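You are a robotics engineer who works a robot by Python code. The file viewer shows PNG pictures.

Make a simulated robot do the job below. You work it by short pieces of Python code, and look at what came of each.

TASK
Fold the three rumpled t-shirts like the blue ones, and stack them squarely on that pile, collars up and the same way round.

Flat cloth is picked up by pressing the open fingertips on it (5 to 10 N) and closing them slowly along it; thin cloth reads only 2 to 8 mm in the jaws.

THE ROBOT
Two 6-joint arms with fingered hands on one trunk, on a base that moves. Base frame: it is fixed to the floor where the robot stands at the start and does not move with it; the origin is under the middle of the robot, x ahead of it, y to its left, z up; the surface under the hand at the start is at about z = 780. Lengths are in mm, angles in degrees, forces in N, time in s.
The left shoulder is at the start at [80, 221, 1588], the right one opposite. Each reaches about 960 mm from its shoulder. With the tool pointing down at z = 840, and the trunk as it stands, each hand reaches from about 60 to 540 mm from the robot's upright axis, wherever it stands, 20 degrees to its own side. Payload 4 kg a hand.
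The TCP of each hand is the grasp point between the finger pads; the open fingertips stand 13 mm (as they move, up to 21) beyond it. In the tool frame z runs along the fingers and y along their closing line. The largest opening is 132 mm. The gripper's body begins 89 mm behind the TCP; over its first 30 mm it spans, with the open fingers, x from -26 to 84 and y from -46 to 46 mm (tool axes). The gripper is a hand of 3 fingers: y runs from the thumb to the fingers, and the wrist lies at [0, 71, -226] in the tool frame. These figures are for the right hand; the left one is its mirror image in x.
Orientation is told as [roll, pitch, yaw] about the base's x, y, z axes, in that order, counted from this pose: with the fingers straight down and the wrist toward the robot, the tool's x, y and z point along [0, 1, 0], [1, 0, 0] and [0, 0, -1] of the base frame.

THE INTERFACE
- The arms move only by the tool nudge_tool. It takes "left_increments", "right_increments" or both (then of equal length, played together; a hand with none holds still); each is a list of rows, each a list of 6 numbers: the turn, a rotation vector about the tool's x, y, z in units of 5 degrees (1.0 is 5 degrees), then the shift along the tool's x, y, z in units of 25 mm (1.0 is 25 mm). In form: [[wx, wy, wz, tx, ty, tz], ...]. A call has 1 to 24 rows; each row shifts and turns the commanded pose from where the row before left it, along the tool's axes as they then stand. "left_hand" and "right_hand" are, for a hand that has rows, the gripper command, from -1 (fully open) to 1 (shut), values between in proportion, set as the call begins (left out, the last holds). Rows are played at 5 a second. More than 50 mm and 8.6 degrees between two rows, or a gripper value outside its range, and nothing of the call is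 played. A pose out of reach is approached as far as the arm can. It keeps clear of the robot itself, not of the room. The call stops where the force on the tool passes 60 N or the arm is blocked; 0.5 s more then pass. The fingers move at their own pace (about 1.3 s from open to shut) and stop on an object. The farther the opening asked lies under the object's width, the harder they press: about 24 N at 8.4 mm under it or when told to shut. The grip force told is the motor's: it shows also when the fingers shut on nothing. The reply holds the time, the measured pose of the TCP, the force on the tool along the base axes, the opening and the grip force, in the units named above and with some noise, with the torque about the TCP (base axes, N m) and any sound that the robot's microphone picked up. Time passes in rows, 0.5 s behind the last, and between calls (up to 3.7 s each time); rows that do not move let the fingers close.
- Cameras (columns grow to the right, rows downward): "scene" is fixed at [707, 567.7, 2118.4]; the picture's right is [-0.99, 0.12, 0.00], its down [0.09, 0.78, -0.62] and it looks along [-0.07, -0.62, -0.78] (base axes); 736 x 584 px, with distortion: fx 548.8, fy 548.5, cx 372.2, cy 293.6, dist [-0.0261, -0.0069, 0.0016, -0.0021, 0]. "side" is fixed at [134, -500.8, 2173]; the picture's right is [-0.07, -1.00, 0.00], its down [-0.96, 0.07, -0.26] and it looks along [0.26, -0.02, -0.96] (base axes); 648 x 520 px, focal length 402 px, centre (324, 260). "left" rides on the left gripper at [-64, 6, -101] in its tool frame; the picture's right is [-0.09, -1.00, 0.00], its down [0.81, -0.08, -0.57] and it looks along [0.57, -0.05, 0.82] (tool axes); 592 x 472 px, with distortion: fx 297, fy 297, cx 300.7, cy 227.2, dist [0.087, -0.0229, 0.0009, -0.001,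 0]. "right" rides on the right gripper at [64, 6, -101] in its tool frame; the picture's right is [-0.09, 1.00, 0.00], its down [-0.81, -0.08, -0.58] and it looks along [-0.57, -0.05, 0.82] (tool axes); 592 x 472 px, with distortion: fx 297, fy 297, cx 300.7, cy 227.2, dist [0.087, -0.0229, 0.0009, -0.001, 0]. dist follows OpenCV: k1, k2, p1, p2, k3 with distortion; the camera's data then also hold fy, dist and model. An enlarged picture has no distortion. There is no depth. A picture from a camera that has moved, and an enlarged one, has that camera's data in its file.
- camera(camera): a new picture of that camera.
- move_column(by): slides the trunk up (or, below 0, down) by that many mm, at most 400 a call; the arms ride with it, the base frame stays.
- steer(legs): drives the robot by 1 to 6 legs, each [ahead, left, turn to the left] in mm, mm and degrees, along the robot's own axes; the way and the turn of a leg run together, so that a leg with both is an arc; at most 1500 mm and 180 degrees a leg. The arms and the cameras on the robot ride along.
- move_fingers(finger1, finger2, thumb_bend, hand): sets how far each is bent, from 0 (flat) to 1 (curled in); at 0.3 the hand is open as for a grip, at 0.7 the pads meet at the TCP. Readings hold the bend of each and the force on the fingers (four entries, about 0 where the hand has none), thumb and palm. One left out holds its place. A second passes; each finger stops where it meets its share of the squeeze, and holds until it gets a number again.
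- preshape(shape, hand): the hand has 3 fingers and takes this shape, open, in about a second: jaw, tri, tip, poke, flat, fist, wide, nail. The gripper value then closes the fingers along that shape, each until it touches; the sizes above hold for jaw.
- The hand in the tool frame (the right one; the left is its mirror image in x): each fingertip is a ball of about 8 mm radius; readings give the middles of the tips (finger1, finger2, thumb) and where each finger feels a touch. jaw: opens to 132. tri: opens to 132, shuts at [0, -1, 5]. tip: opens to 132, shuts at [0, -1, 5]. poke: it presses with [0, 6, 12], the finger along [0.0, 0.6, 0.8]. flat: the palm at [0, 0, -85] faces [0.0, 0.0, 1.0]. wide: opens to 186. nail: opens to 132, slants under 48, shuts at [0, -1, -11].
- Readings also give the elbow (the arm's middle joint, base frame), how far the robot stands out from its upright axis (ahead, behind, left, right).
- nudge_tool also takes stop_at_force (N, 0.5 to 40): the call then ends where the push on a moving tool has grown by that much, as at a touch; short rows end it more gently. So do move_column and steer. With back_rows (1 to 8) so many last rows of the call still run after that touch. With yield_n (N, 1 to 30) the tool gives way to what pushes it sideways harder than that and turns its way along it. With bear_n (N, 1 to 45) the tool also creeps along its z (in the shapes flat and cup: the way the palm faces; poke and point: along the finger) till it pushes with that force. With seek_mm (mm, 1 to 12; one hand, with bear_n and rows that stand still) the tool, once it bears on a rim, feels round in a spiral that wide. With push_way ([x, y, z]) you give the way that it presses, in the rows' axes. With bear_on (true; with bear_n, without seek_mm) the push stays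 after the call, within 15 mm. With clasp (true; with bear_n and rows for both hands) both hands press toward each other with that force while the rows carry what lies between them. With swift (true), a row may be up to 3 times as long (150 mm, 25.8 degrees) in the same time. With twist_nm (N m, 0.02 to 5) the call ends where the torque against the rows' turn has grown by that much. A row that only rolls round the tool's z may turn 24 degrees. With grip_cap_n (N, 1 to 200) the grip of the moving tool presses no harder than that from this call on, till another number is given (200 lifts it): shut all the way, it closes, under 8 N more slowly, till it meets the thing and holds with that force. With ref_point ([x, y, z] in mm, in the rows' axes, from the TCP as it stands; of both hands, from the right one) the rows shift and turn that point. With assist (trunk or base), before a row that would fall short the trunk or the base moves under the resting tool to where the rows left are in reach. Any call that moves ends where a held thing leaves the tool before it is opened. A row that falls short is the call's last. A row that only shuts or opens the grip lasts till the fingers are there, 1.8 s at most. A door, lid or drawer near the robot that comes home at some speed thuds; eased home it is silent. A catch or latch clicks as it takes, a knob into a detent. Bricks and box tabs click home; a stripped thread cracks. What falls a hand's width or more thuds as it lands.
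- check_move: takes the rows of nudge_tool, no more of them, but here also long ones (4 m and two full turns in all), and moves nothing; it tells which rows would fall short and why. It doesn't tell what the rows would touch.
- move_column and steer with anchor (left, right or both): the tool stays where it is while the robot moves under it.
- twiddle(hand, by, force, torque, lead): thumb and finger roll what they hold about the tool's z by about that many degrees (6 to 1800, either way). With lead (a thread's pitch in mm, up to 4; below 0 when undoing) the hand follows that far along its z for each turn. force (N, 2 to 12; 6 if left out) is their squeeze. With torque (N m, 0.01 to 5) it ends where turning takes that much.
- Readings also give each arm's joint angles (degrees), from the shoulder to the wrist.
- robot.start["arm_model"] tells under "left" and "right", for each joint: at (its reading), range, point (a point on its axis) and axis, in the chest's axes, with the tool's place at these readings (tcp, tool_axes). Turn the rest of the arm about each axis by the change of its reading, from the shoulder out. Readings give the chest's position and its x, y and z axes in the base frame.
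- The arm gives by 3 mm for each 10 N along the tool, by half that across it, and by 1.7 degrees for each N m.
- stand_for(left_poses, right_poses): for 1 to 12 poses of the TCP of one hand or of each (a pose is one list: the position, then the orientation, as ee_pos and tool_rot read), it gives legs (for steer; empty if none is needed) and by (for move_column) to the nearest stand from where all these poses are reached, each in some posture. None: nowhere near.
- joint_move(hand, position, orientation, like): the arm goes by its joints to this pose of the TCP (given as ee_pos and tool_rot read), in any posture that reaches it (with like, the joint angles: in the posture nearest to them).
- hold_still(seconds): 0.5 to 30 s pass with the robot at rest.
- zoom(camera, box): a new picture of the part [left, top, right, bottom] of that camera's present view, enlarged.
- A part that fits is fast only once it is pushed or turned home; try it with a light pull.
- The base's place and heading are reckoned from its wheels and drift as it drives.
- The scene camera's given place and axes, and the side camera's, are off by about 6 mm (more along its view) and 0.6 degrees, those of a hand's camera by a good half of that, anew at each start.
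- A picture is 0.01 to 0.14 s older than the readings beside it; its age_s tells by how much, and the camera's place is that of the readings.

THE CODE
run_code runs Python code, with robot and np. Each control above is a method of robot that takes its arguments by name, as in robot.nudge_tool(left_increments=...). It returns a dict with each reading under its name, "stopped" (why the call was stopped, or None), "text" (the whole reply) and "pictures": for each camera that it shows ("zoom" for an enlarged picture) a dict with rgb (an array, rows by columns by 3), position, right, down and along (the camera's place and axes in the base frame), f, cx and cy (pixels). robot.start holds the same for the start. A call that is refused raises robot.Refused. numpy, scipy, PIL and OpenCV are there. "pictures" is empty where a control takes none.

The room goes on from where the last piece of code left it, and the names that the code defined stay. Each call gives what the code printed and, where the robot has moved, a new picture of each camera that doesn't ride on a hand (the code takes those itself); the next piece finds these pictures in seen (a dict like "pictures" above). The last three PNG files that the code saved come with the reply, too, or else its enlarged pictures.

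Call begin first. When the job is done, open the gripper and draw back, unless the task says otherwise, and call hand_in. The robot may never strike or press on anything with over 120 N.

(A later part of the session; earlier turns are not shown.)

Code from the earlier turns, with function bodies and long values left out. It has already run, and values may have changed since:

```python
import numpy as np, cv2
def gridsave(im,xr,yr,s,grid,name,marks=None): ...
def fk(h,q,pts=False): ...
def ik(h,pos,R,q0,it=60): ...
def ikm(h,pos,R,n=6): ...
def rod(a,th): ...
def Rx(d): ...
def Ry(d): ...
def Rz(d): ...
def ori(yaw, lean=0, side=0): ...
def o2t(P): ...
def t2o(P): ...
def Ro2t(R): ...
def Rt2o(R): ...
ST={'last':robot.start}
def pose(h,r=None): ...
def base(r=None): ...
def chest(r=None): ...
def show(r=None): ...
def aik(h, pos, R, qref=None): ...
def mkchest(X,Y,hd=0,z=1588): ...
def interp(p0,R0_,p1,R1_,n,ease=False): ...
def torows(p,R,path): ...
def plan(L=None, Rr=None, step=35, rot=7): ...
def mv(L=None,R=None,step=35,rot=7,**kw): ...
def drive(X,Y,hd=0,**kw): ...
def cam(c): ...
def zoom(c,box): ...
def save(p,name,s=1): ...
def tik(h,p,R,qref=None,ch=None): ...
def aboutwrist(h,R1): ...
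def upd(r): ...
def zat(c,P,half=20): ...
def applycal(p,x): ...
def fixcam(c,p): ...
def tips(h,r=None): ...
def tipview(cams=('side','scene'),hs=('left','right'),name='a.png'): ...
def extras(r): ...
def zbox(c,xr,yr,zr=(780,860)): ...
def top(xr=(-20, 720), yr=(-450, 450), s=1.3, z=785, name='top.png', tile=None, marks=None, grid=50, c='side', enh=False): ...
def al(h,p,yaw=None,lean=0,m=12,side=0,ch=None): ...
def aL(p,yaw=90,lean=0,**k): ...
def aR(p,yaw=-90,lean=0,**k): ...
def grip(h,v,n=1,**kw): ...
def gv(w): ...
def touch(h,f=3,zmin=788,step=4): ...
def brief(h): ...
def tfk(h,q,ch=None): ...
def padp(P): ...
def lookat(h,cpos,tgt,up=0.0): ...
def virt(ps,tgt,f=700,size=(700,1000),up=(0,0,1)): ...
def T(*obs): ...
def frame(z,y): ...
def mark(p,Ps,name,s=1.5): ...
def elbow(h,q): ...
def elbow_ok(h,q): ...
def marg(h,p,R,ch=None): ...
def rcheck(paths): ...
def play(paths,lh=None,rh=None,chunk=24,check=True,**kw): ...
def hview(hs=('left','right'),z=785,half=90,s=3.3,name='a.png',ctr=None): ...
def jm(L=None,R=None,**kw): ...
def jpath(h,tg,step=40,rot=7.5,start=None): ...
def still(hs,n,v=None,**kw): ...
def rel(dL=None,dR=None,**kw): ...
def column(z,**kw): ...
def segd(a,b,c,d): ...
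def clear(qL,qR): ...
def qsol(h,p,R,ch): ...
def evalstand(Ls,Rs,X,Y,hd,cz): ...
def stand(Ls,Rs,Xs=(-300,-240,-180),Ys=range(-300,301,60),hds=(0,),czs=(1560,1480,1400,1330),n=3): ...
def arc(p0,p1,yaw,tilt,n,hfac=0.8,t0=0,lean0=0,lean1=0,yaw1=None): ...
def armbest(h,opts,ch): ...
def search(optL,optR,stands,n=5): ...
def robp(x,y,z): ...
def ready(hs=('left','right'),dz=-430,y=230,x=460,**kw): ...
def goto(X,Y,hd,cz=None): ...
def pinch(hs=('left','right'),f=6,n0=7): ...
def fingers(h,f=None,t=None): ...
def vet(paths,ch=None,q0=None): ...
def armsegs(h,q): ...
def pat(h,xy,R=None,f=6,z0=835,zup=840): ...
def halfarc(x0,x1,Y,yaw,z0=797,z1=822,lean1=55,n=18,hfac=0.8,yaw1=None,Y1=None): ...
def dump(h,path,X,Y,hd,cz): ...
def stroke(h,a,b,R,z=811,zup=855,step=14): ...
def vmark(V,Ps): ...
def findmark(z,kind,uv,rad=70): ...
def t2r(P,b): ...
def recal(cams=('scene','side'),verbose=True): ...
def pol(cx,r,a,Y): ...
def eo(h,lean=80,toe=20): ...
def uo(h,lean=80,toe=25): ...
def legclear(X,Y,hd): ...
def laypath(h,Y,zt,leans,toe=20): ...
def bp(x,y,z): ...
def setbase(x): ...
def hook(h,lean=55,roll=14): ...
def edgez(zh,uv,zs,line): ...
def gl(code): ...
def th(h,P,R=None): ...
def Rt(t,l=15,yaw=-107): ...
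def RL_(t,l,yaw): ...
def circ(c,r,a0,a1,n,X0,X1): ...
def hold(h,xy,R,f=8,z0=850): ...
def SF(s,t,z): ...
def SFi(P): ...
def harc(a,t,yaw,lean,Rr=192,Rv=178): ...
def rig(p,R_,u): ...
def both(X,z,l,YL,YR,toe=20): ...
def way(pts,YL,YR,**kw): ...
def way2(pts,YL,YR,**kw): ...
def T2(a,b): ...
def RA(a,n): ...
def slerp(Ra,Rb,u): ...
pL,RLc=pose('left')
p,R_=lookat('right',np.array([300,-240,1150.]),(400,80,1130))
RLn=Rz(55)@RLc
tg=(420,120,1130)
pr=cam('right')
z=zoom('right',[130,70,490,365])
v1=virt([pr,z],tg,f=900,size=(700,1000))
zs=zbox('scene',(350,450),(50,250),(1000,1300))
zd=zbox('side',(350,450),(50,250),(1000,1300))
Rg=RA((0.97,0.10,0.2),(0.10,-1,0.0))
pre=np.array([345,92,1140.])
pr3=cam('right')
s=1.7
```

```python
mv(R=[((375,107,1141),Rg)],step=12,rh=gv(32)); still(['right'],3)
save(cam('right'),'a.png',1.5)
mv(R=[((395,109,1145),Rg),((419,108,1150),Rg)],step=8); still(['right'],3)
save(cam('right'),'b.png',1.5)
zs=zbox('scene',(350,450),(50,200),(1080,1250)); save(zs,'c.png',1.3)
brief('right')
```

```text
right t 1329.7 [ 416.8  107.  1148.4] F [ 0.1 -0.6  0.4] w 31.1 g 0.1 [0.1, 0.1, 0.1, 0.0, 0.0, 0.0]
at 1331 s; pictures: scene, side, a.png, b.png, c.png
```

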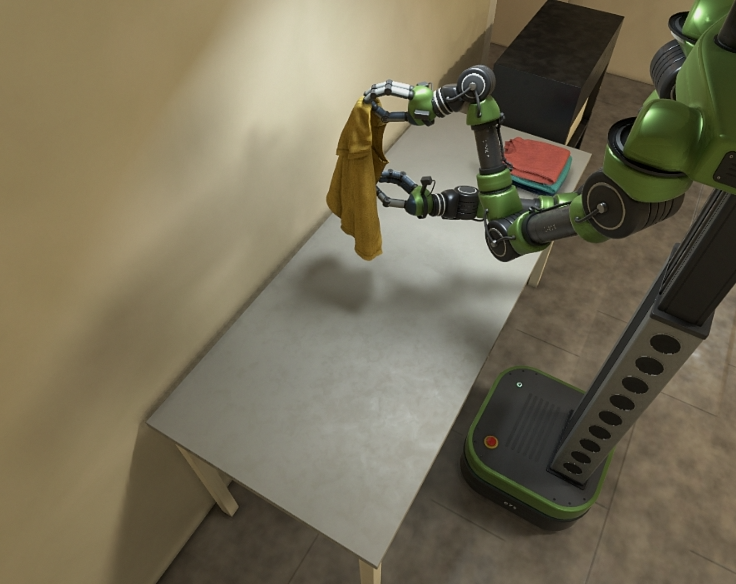

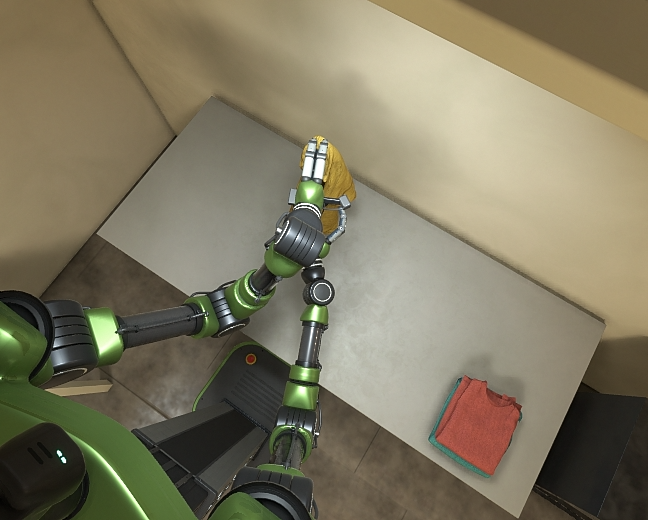

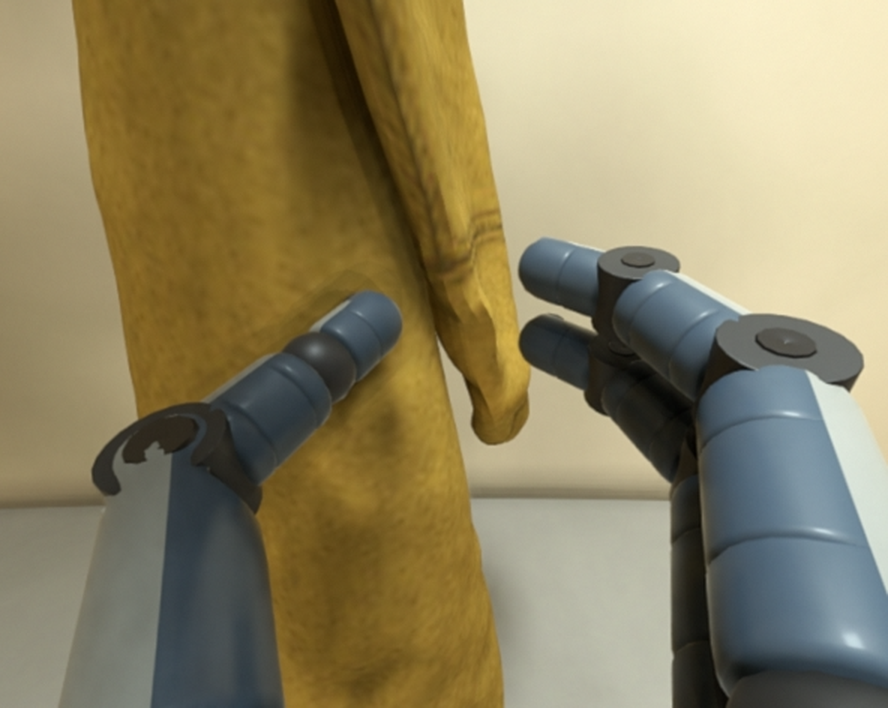

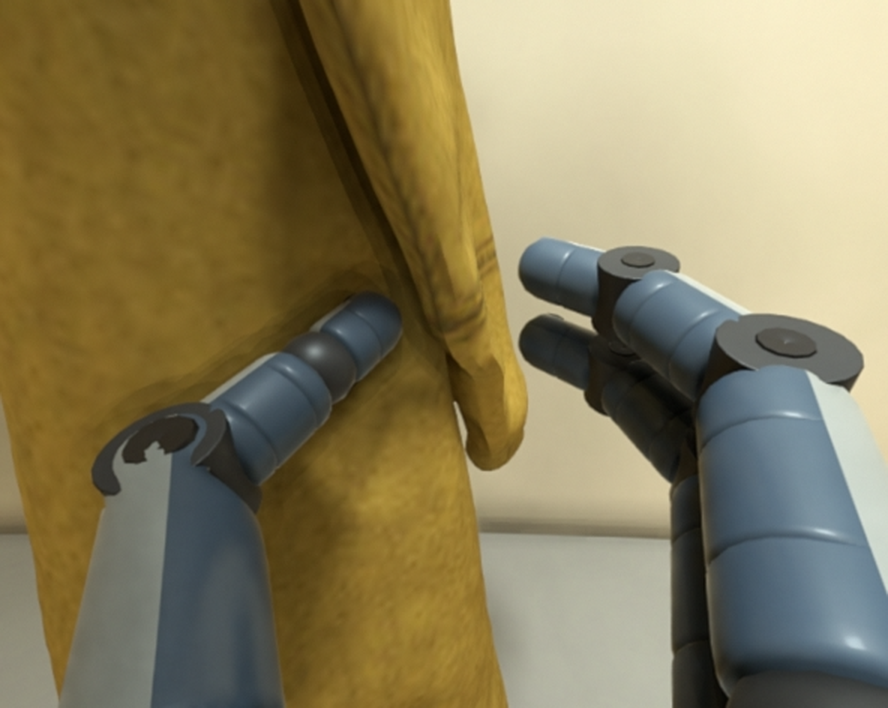

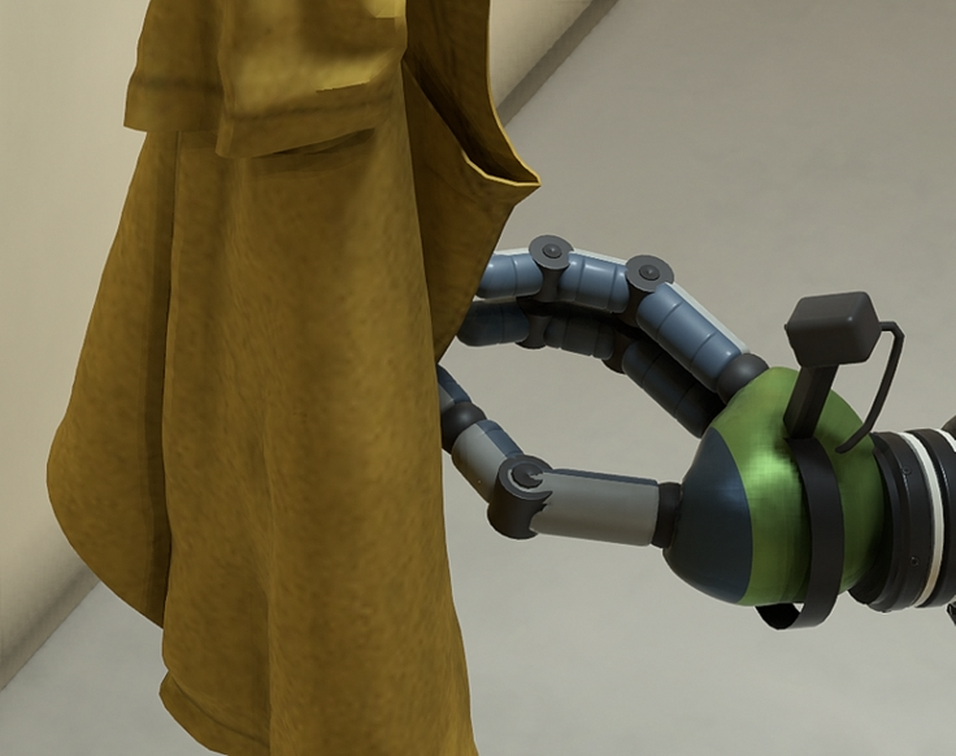

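```python
mv(R=[((424,101,1150),Rg),((440,101,1155),Rg)],step=6); still(['right'],3)
save(cam('right'),'b.png',1.5)
zs=zbox('scene',(350,450),(50,200),(1080,1250)); save(zs,'c.png',1.3)
brief('right')
```

```text
right t 1333.7 [ 441.   101.8 1155.4] F [-0.3  0.4 -0.4] w 31.1 g 0.1 [0.0, 0.1, 0.1, 0.0, 0.1, 0.0]
at 1335 s; pictures: scene, side, b.png, c.png
```

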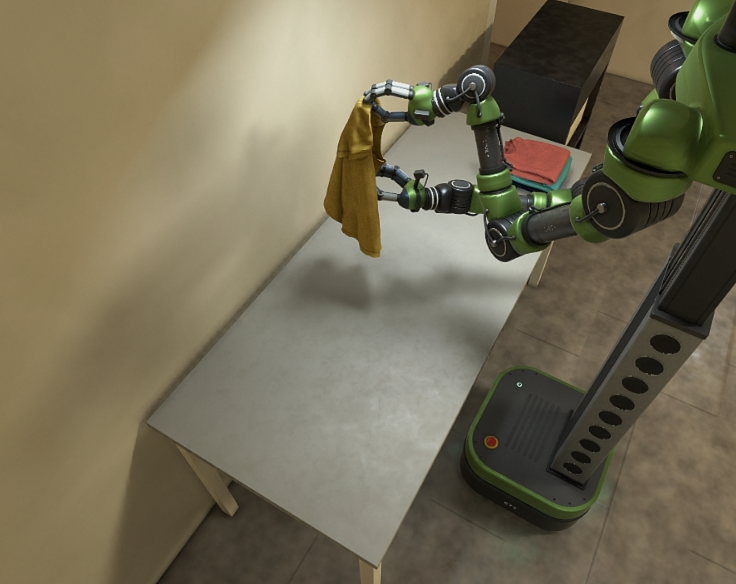

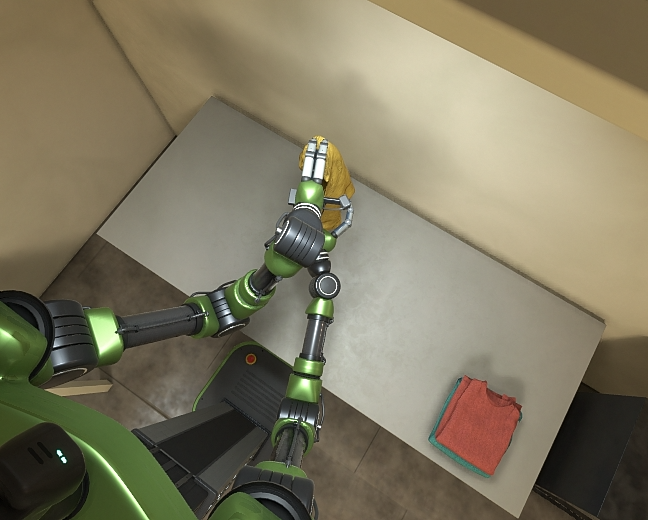

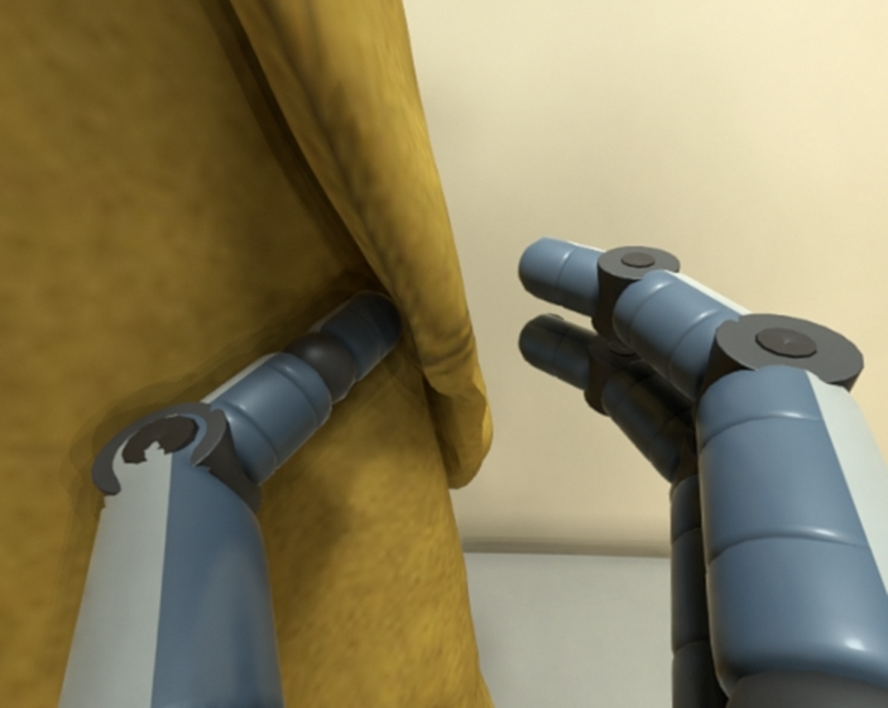

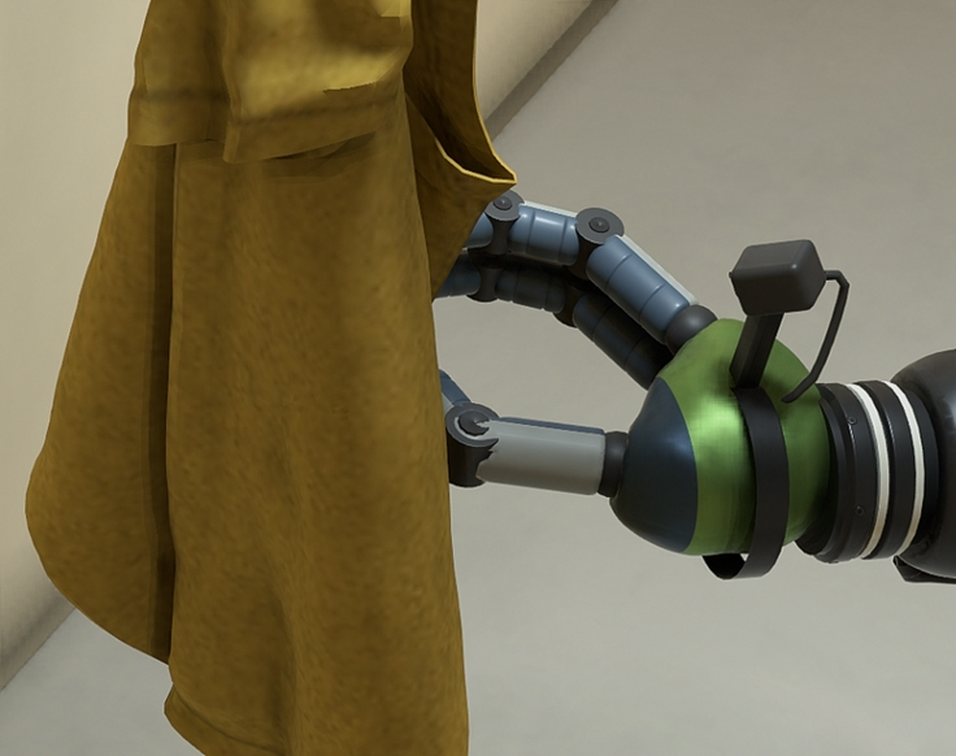

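```python
still(['right'],7,1,grip_cap_n=24)
brief('right')
mv(R=[((425,60,1170),Rg),((420,20,1190),Rg)],step=14); still(['right'],3)
save(cam('right'),'b.png',1.5)
zs=zbox('scene',(350,450),(0,200),(1000,1350)); save(zs,'c.png',1.3)
brief('right')
```

```text
right t 1337.5 [ 441.   101.8 1155.4] F [-0.8 -0.9 -0.4] w 0.0 g 23.8 [0.1, 0.0, 0.0, 0.0, 0.0, 0.0]
    right t 1341.0 [ 419.8   18.1 1191.2] F [ 0.6  0.5 -0.3] w 0.0 g 24.3 [0.0, 0.0, 0.0, 0.0, 0.1, 0.0]
at 1342 s; pictures: scene, side, b.png, c.png
```

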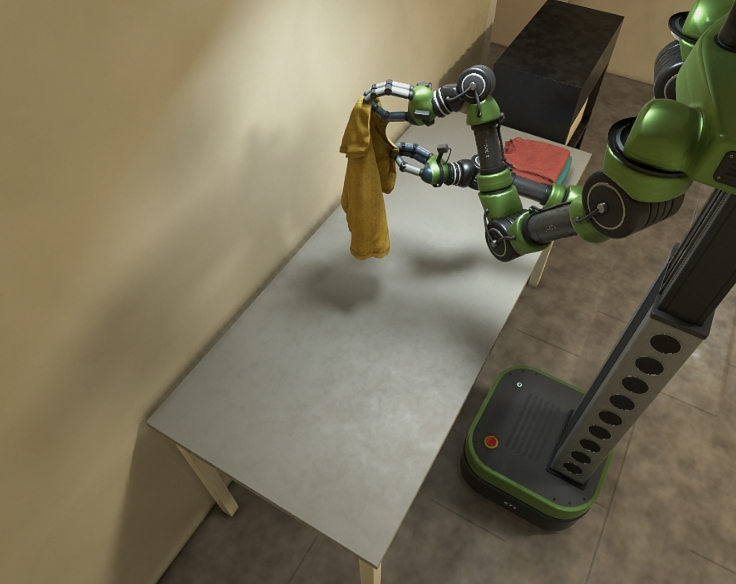

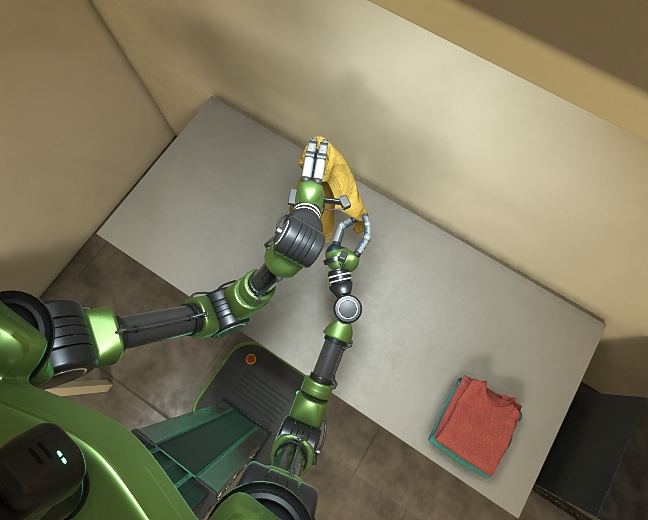

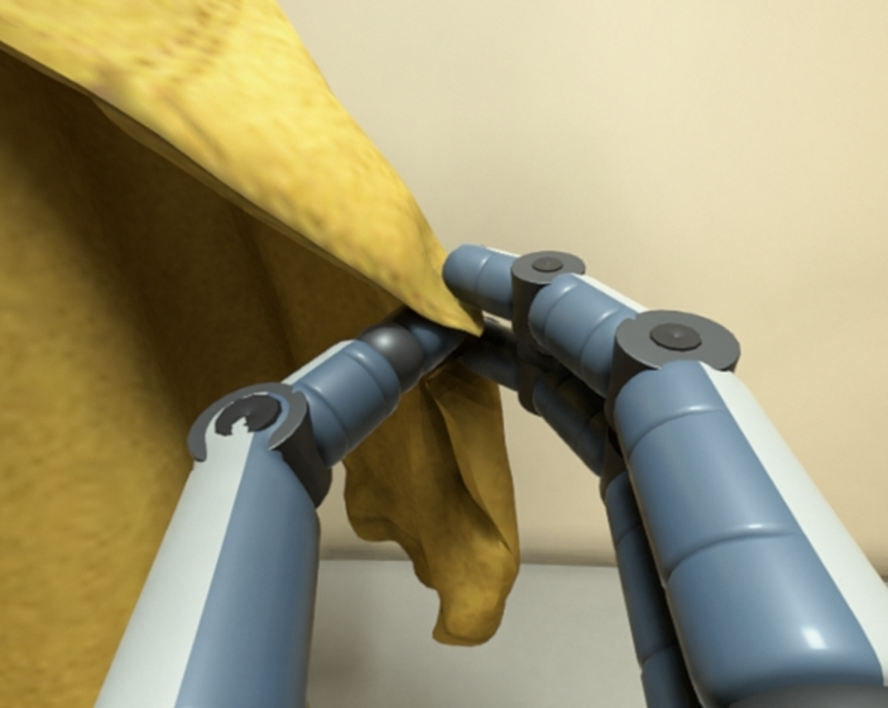

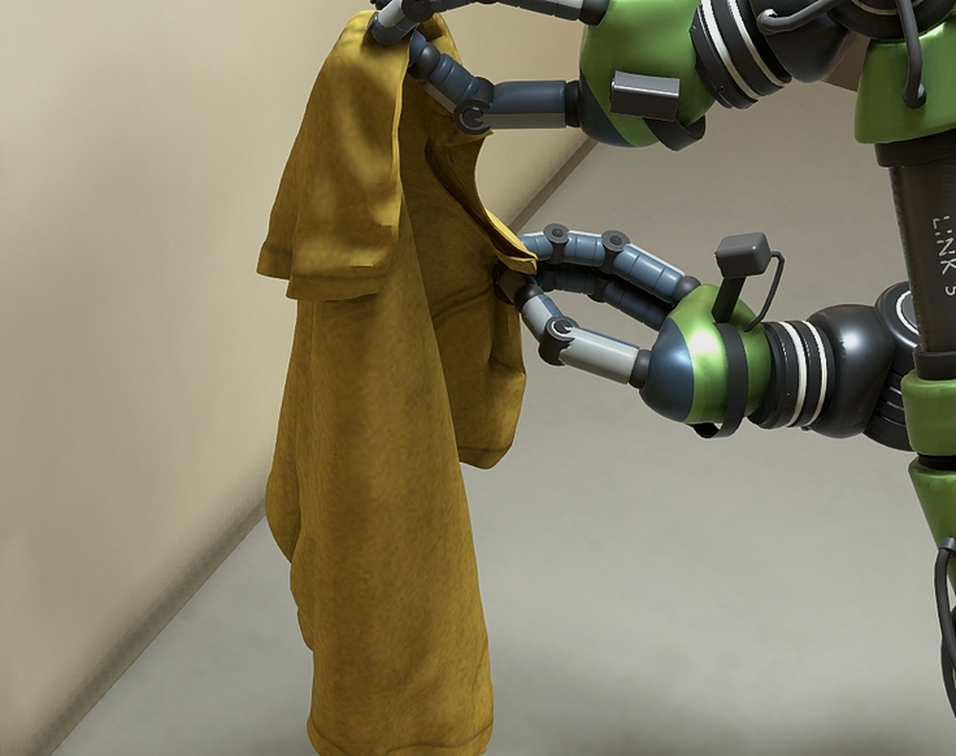

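```python
column(1588)
pL,RLc=pose('left'); pR,RRc=pose('right')
RLt=eo('left',80,15); RRt=eo('right',80,15)
Ls=[];Rs=[]
a0=np.degrees(np.arctan2(pL[2]-pR[2],pL[1]-pR[1])); print(a0,np.linalg.norm(pL-pR))
for i in range(1,7):
    u=i/6; l=pL+u*(np.array([420,195,1300])-pL); a=np.radians(a0*(1-u))
    r=l-np.array([0,268*np.cos(a),268*np.sin(a)])
    Ls.append((l,slerp(RLc,RLt,u))); Rs.append((r,slerp(RRc,RRt,u)))
for h,W in(('left',Ls),('right',Rs)):
    q=np.array(ST['last'][h+'_joint angles'])
    for p_,R_ in W:
        s_=tik(h,p_,R_,q); q=s_[0][0]; print(p_.round(),q.round(),round(s_[0][1],1))
mv(L=Ls,R=Rs,step=28)
still(['left','right'],5); show()
zs=zbox('scene',(350,450),(-200,300),(820,1320)); save(zs,'a.png',1.3)
zd=zbox('side',(350,450),(-200,300),(820,1320)); save(zd,'b.png',1.3)
```

```text
59.90505796987063 265.7236346281601
[ 419.  159. 1469.] [ -27.   28.    0.  120.  -36. -103.   22.] 11.7
[ 419.  166. 1435.] [ -24.   23.    0.  123.  -27. -101.   18.] 14.2
[ 420.  173. 1402.] [-19.  19.   0. 124. -18. -98.  14.] 17.1
[ 420.  180. 1368.] [-14.  15.   0. 124.  -9. -95.   8.] 20.0
[ 420.  188. 1334.] [ -9.  12.   0. 123.   0. -92.   2.] 22.6
[ 420.  195. 1300.] [ -4.  10.   0. 120.   9. -91.  -6.] 24.5
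[ 419.  -14. 1264.] [ -6.   1.   0. 102.  73. -45.   4.] 44.5
[ 419.  -40. 1263.] [ -1.   1.   0. 106.  59. -56.   5.] 40.6
[ 420.  -59. 1268.] [  1.   3.   0. 110.  47. -66.   5.] 36.7
[ 420.  -71. 1276.] [  1.   5.   0. 114.  35. -75.   2.] 33.0
[ 420.  -76. 1287.] [ -0.   8.   0. 117.  22. -83.  -1.] 29.8
[ 420.  -73. 1300.] [ -4.  11.   0. 119.   9. -91.  -7.] 24.5
t=1354.4 stopped: None base [-2.517e+02  6.160e+01 -2.000e-01] chestz 1582.0
  left [ 420.4  195.5 1301.8] rpy [-15. -80.   0.] F [ 0.1 -0.3  0.2] w 0.1 g 23.7 q [ -4  10 120   8 -90  -6]
  right [ 420.2  -72.1 1300.8] rpy [ 14. -80.   1.] F [ 0.6 -0.6  0.2] w 0.0 g 24.3 q [ -4  10 120   9 -90  -6]
at 1354 s; pictures: scene, side, a.png, b.png
```

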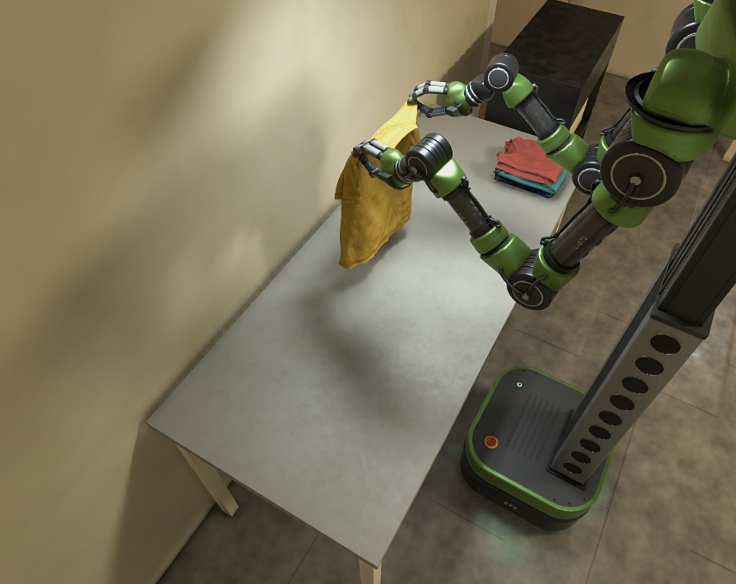

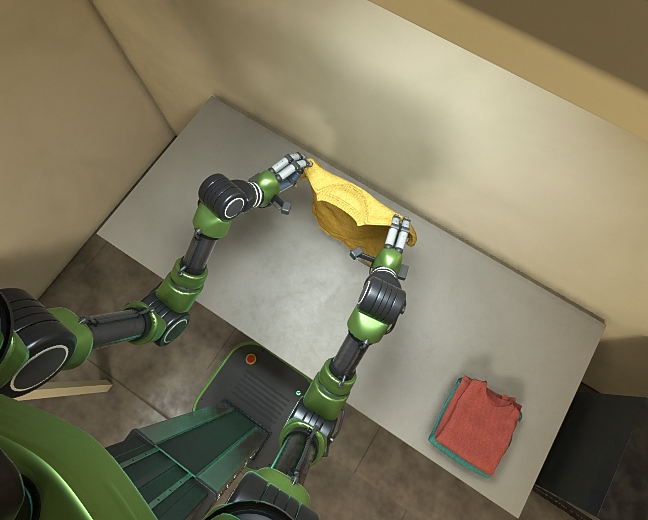

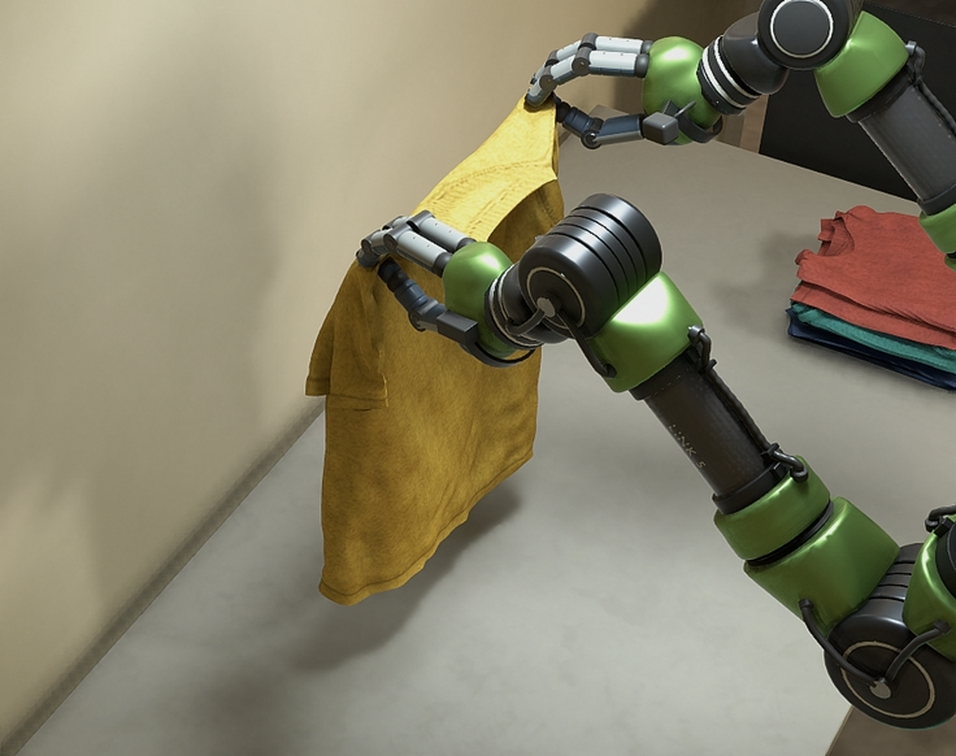

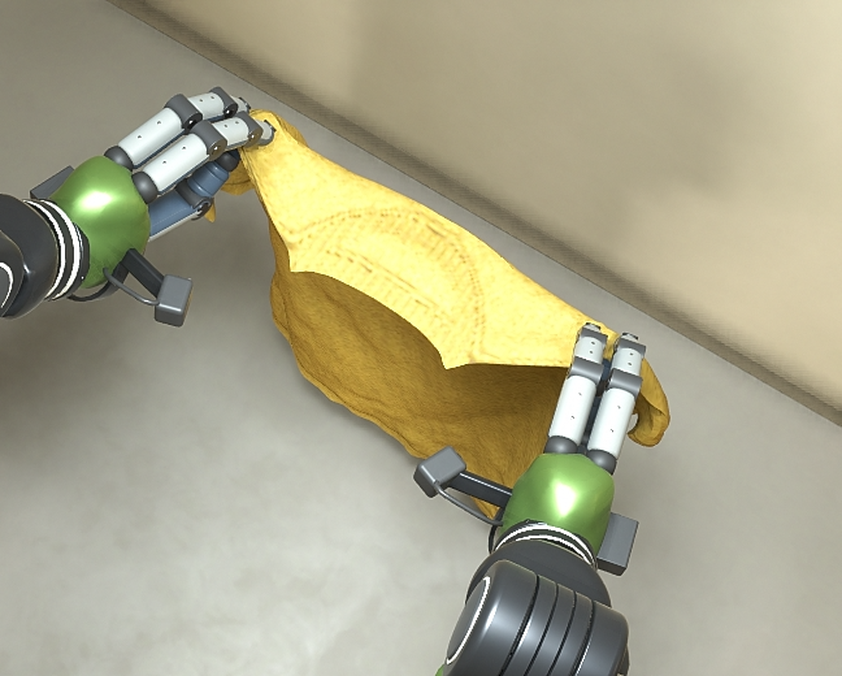

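```python
def chk(pts,YL,YR,X,Y,cz,toe=10):
    ch=(np.array([X+8,Y,cz]),np.eye(3))
    for p in pts:
        (a,Ra),(b,Rb)=both(*p,YL,YR,toe)
        q,g=qsol('left',np.array(a,float),Ra,ch); q2,g2=qsol('right',np.array(b,float),Rb,ch)
        print(p,np.round(q) if q is not None else None,round(g,1),round(g2,1), round(clear(q,q2)) if g>0 and g2>0 else None)
print('A'); chk([(600,1250,60),(620,1240,55),(560,1160,50),(500,1100,48),(420,1030,46)],144,-124,-190,10,1570)
print('B'); chk([(420,1030,46),(330,955,46),(250,895,46),(190,855,46),(135,822,48)],144,-124,-420,10,1450)
print('C'); chk([(330,955,46),(250,895,46),(190,855,46),(135,822,48)],144,-124,-420,10,1380)
```

```text
A
(600, 1250, 60) [  -5.   34.    0.   87.    6. -101.   -1.] 13.9 13.9 135
(620, 1240, 55) [  -5.   39.    0.   78.    7. -102.   -1.] 12.8 12.8 135
(560, 1160, 50) [  -5.   29.    0.   84.    7. -103.    0.] 12.2 12.2 135
(500, 1100, 48) [  -6.   19.    0.   90.    7. -101.    0.] 14.1 14.1 135
(420, 1030, 46) [ -7.   6.   0.  96.   7. -96.   1.] 18.9 18.9 135
B
(420, 1030, 46) [ -4.  48.   0.  50.   7. -92.  -2.] 23.2 23.2 135
(330, 955, 46) [ -5.  29.   0.  71.   7. -94.  -1.] 21.2 21.2 135
(250, 895, 46) [ -6.  15.   0.  82.   7. -91.  -1.] 24.2 24.2 135
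(190, 855, 46) [ -7.   6.   0.  87.   7. -87.  -0.] 28.0 28.0 135
(135, 822, 48) [ -8.  -3.   0.  92.   7. -80.   0.] 35.0 35.0 135
C
(330, 955, 46) [  -5.   31.    0.   80.    7. -104.    0.] 10.7 10.7 135
(250, 895, 46) [  -6.   16.    0.   92.    7. -102.    1.] 13.0 13.0 135
(190, 855, 46) [ -7.   6.   0.  98.   7. -98.   1.] 16.5 16.5 135
(135, 822, 48) [ -8.  -4.   0. 104.   7. -92.   1.] 23.4 23.4 135
at 1354 s; pictures: none, as the robot has not moved
```

```python
goto(-190,10,0); recal()
YL,YR=145,-125
def wy(pts,toe=10,**kw):
    W=[both(*p,YL,YR,toe) for p in pts]
    return mv(L=[w[0] for w in W],R=[w[1] for w in W],**kw)
wy([(540,1285,68),(615,1255,56)],step=20)
still(['left','right'],8)
zs=zbox('scene',(550,680),(-220,250),(780,1280)); save(zs,'a.png',1.2)
wy([(612,1240,55),(575,1195,52),(545,1155,50),(480,1088,48),(420,1032,46)],step=22)
still(['left','right'],3); show()
zs=zbox('scene',(380,680),(-220,250),(780,1080)); save(zs,'b.png',1.3)
zd=zbox('side',(380,680),(-220,250),(780,1080)); save(zd,'c.png',1.3)
```

```text
recal ['red', 'led'] [-3.17 -2.04 -0.05]
t=1367.0 stopped: None base [-1.912e+02  8.700e+00 -1.000e-01] chestz 1582.0
  left [ 418.5  147.1 1032.2] rpy [-10. -46.   0.] F [-0.2  0.2 -0.3] w 0.1 g 24.0 q [ -6   6  95   7 -94   0]
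  right [ 420.2 -125.7 1033. ] rpy [ 10. -46.  -0.] F [-0.1  0.8  0.5] w 0.0 g 24.2 q [ -7   6  94   7 -94   1]
at 1368 s; pictures: scene, side, a.png, b.png, c.png
```

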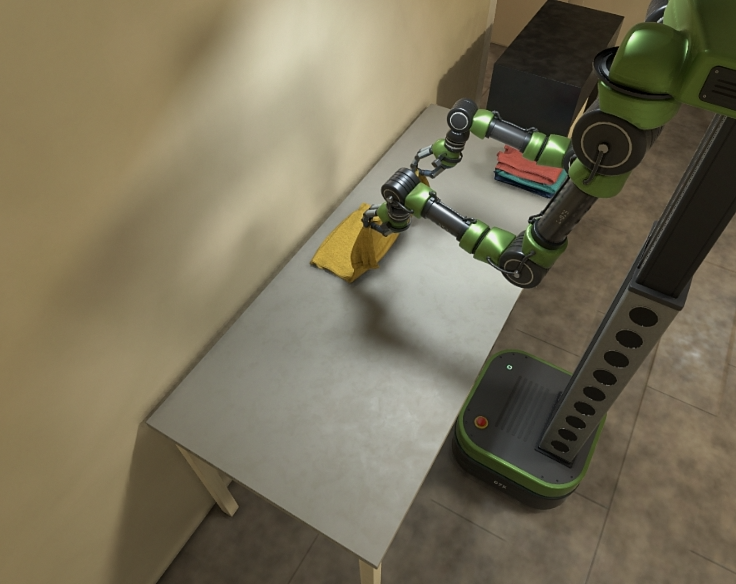

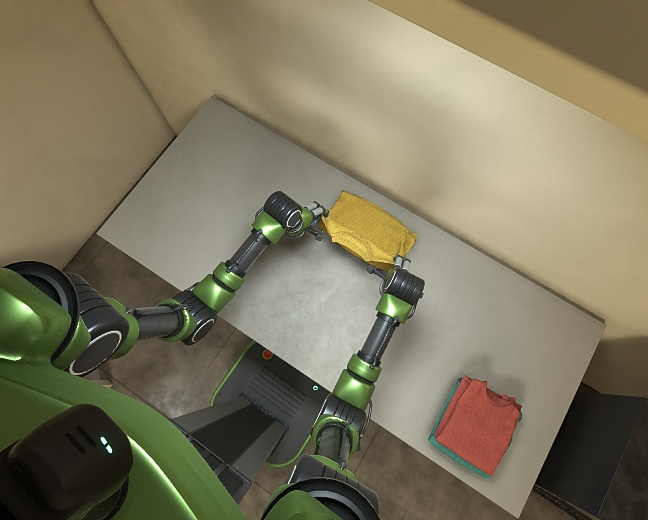

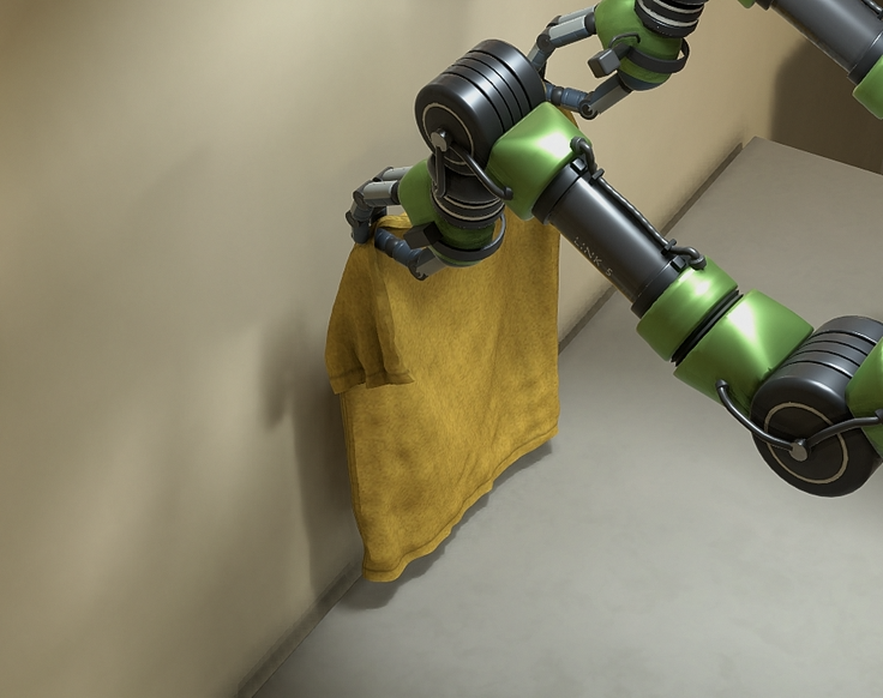

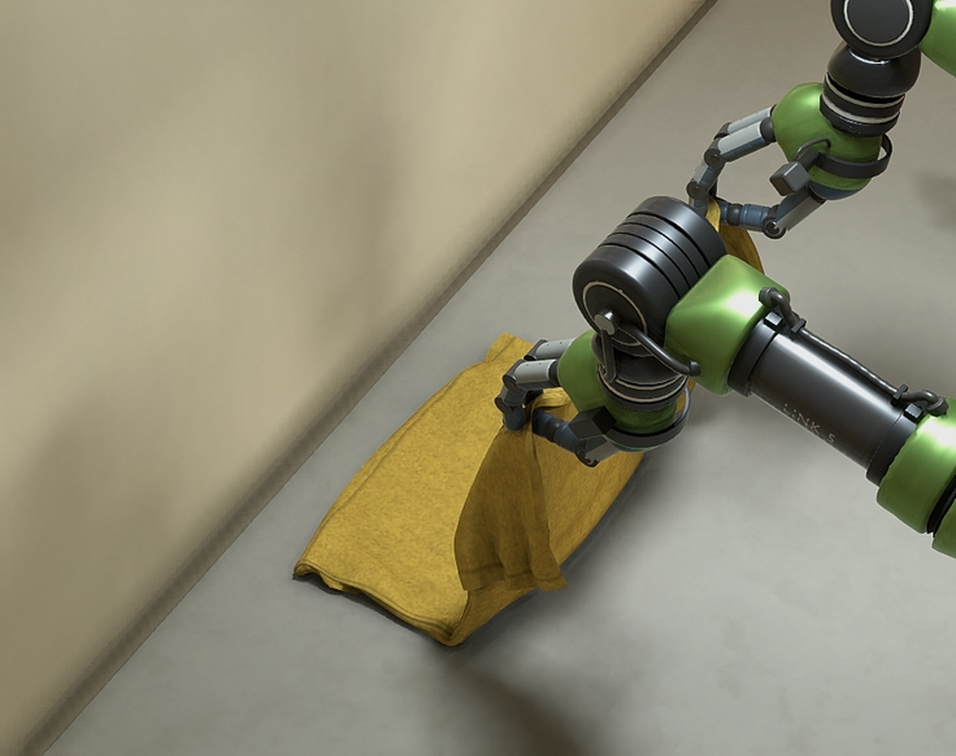

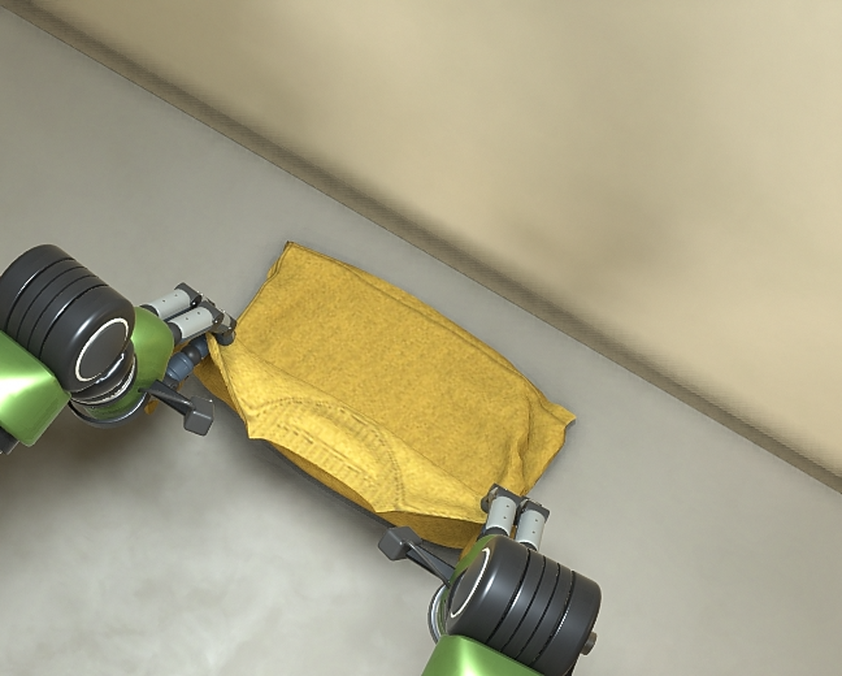

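```python
drive(-400,10,0,anchor='both')
column(1470,anchor='both')
recal(); show()
wy([(345,975,48),(275,935,50)],step=22)
still(['left','right'],3); show()
zs=zbox('scene',(200,650),(-220,250),(780,980)); save(zs,'a.png',1.3)
zd=zbox('side',(200,650),(-220,250),(780,980)); save(zd,'b.png',1.3)
save(np.hstack([cam('left')['rgb'],cam('right')['rgb']]),'c.png',1.2)
```

```text
recal ['red', 'led'] [ 1.32  5.81 -0.07]
t=1379.8 stopped: None base [-3.984e+02  1.410e+01 -1.000e-01] chestz 1470.1
  left [ 422.3  152.7 1034.3] rpy [-10. -46.   0.] F [ 0.5  0.4 -0.1] w 0.1 g 23.3 q [ -4  43  57   7 -93  -2]
  right [ 422.1 -117.9 1032.9] rpy [ 10. -46.  -0.] F [ 0.1  0.4 -0.6] w 0.0 g 24.2 q [ -4  44  56   7 -93  -2]
t=1383.9 stopped: None base [-3.984e+02  1.410e+01 -1.000e-01] chestz 1469.6
  left [274.8 146.1 932.4] rpy [-10. -50.   0.] F [-0.   0.2 -0.2] w 0.1 g 23.9 q [ -6  14  86   6 -89   0]
  right [ 277.8 -126.5  936.1] rpy [ 10. -50.  -0.] F [ 0.  -0.4 -0.9] w 0.0 g 24.1 q [ -5  14  86   7 -89  -2]
at 1384 s; pictures: scene, side, a.png, b.png, c.png
```

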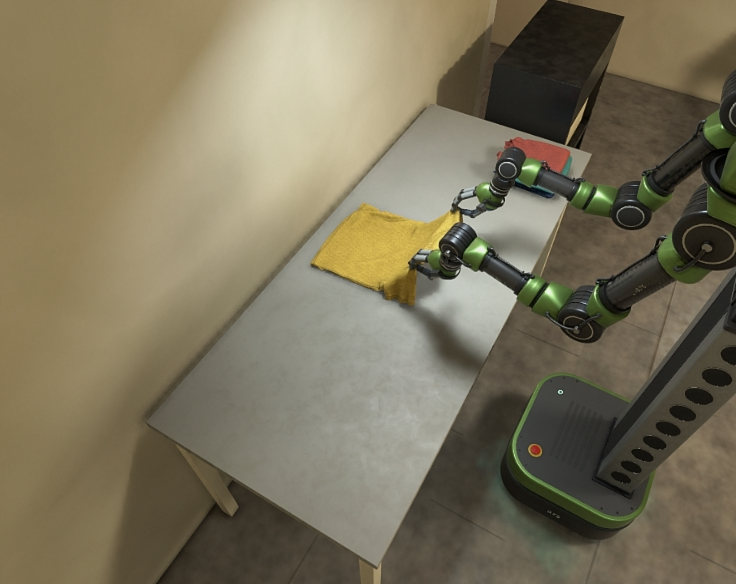

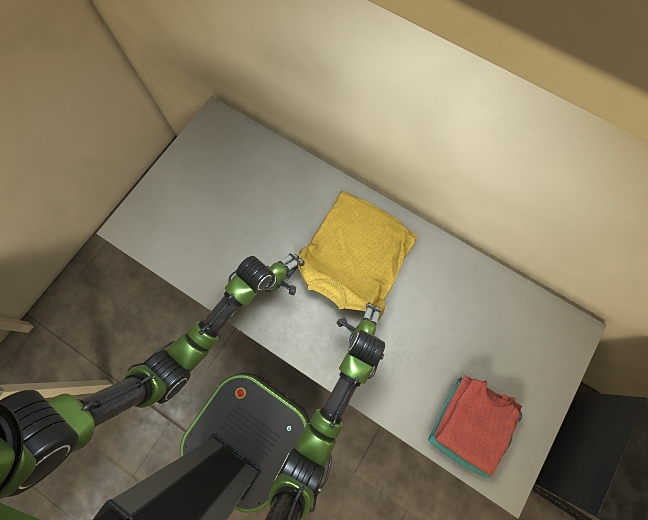

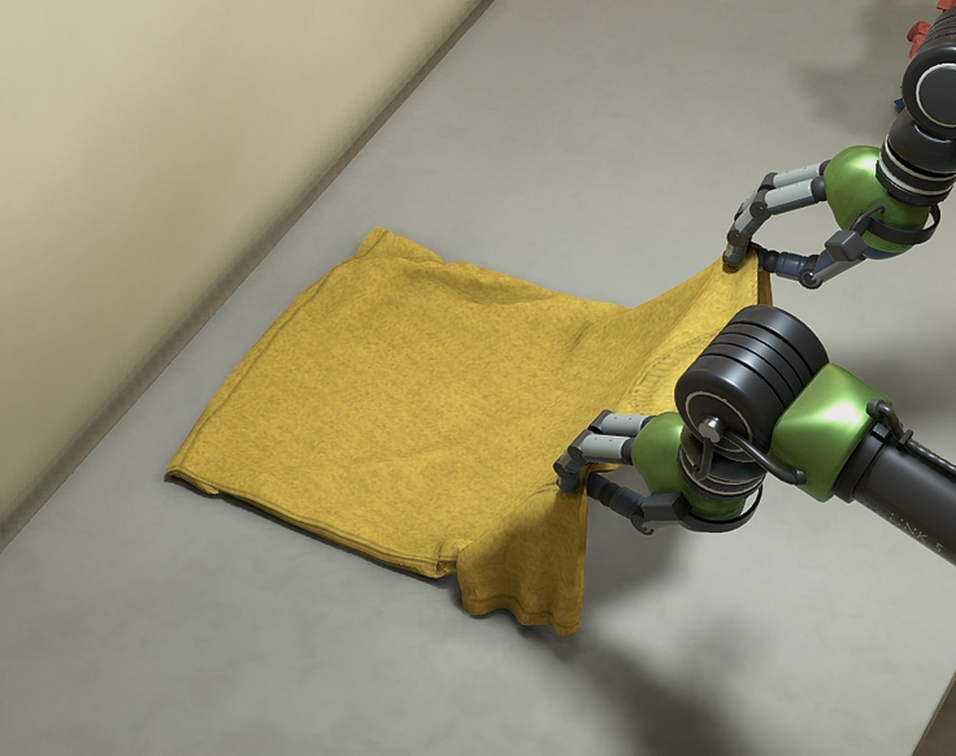

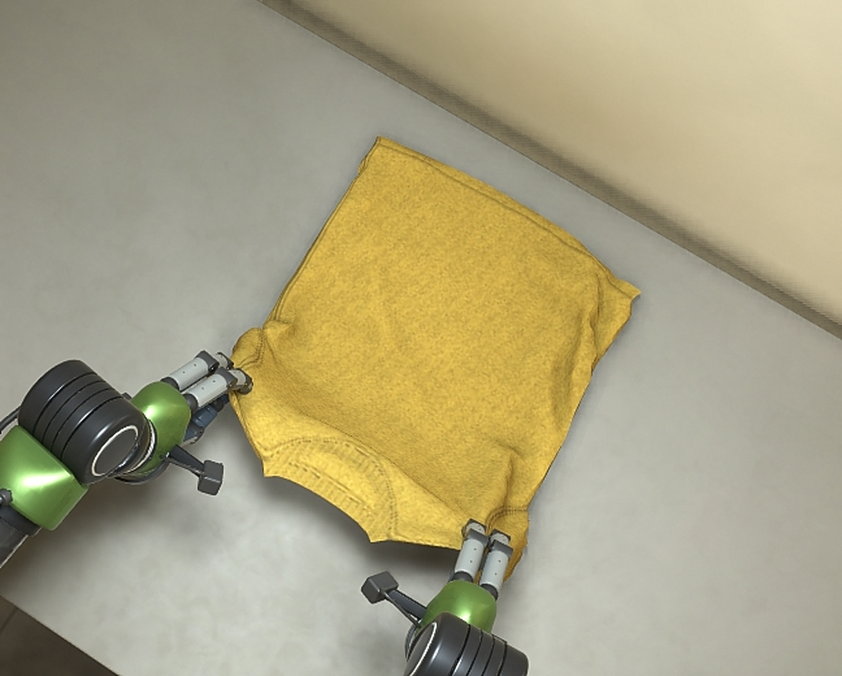

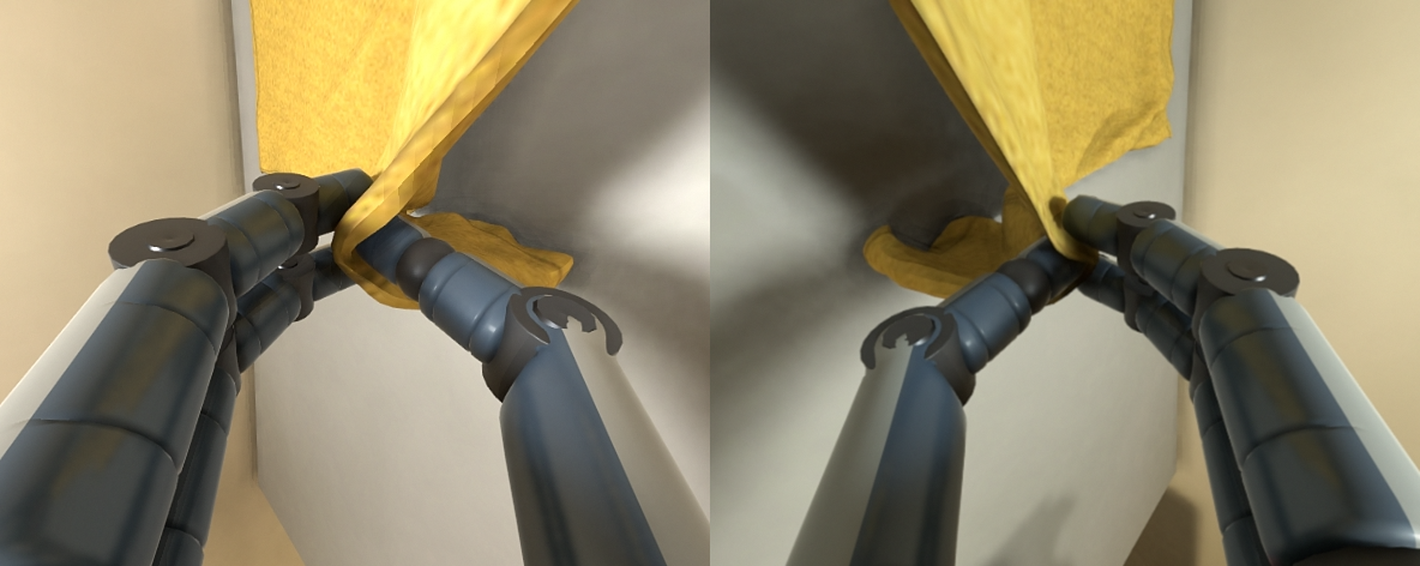

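```python
def wr(pts,Yc=10,toe=8,**kw):
    L=[];R=[]
    for X,z,l,hs_,ro in pts:
        L.append(((X,Yc+hs_,z),eo('left',l,toe)@Rz(-ro*SG))); R.append(((X,Yc-hs_,z),eo('right',l,toe)@Rz(ro*SG)))
    return mv(L=L,R=R,**kw)
SG=1
Rt=eo('left',50,8)@Rz(-20); print('left outer (tool +x) z-comp',Rt[:,0].round(2), eo('left',50,8)[:,0].round(2))
if Rt[2,0]<eo('left',50,8)[2,0]: SG=-1
print(SG)
wr([(262,935,52,136,28)],step=12)
still(['left','right'],3)
save(np.hstack([cam('left')['rgb'],cam('right')['rgb']]),'a.png',1.2)
wr([(250,906,52,136,28),(235,892,52,114,28),(212,875,52,90,28)],step=10)
still(['left','right'],3); show()
zd=zbox('side',(150,650),(-220,250),(780,900)); save(zd,'b.png',1.3)
save(np.hstack([cam('left')['rgb'],cam('right')['rgb']]),'c.png',1.2)
```

```text
left outer (tool +x) z-comp [-0.12  0.93 -0.35] [ 0.11  0.99 -0.09]
-1
t=1389.9 stopped: None base [-3.984e+02  1.410e+01 -1.000e-01] chestz 1469.5
  left [211.5  98.8 875.5] rpy [ 26. -47. -43.] F [0.6 0.5 0.1] w 0.1 g 24.9 q [-20   5  86 -16 -79  -4]
  right [210.4 -81.1 874.2] rpy [-26. -48.  43.] F [ 0.3 -0.8  0.5] w 0.0 g 24.6 q [-18   4  87 -16 -78  -6]
at 1390 s; pictures: scene, side, a.png, b.png, c.png
```

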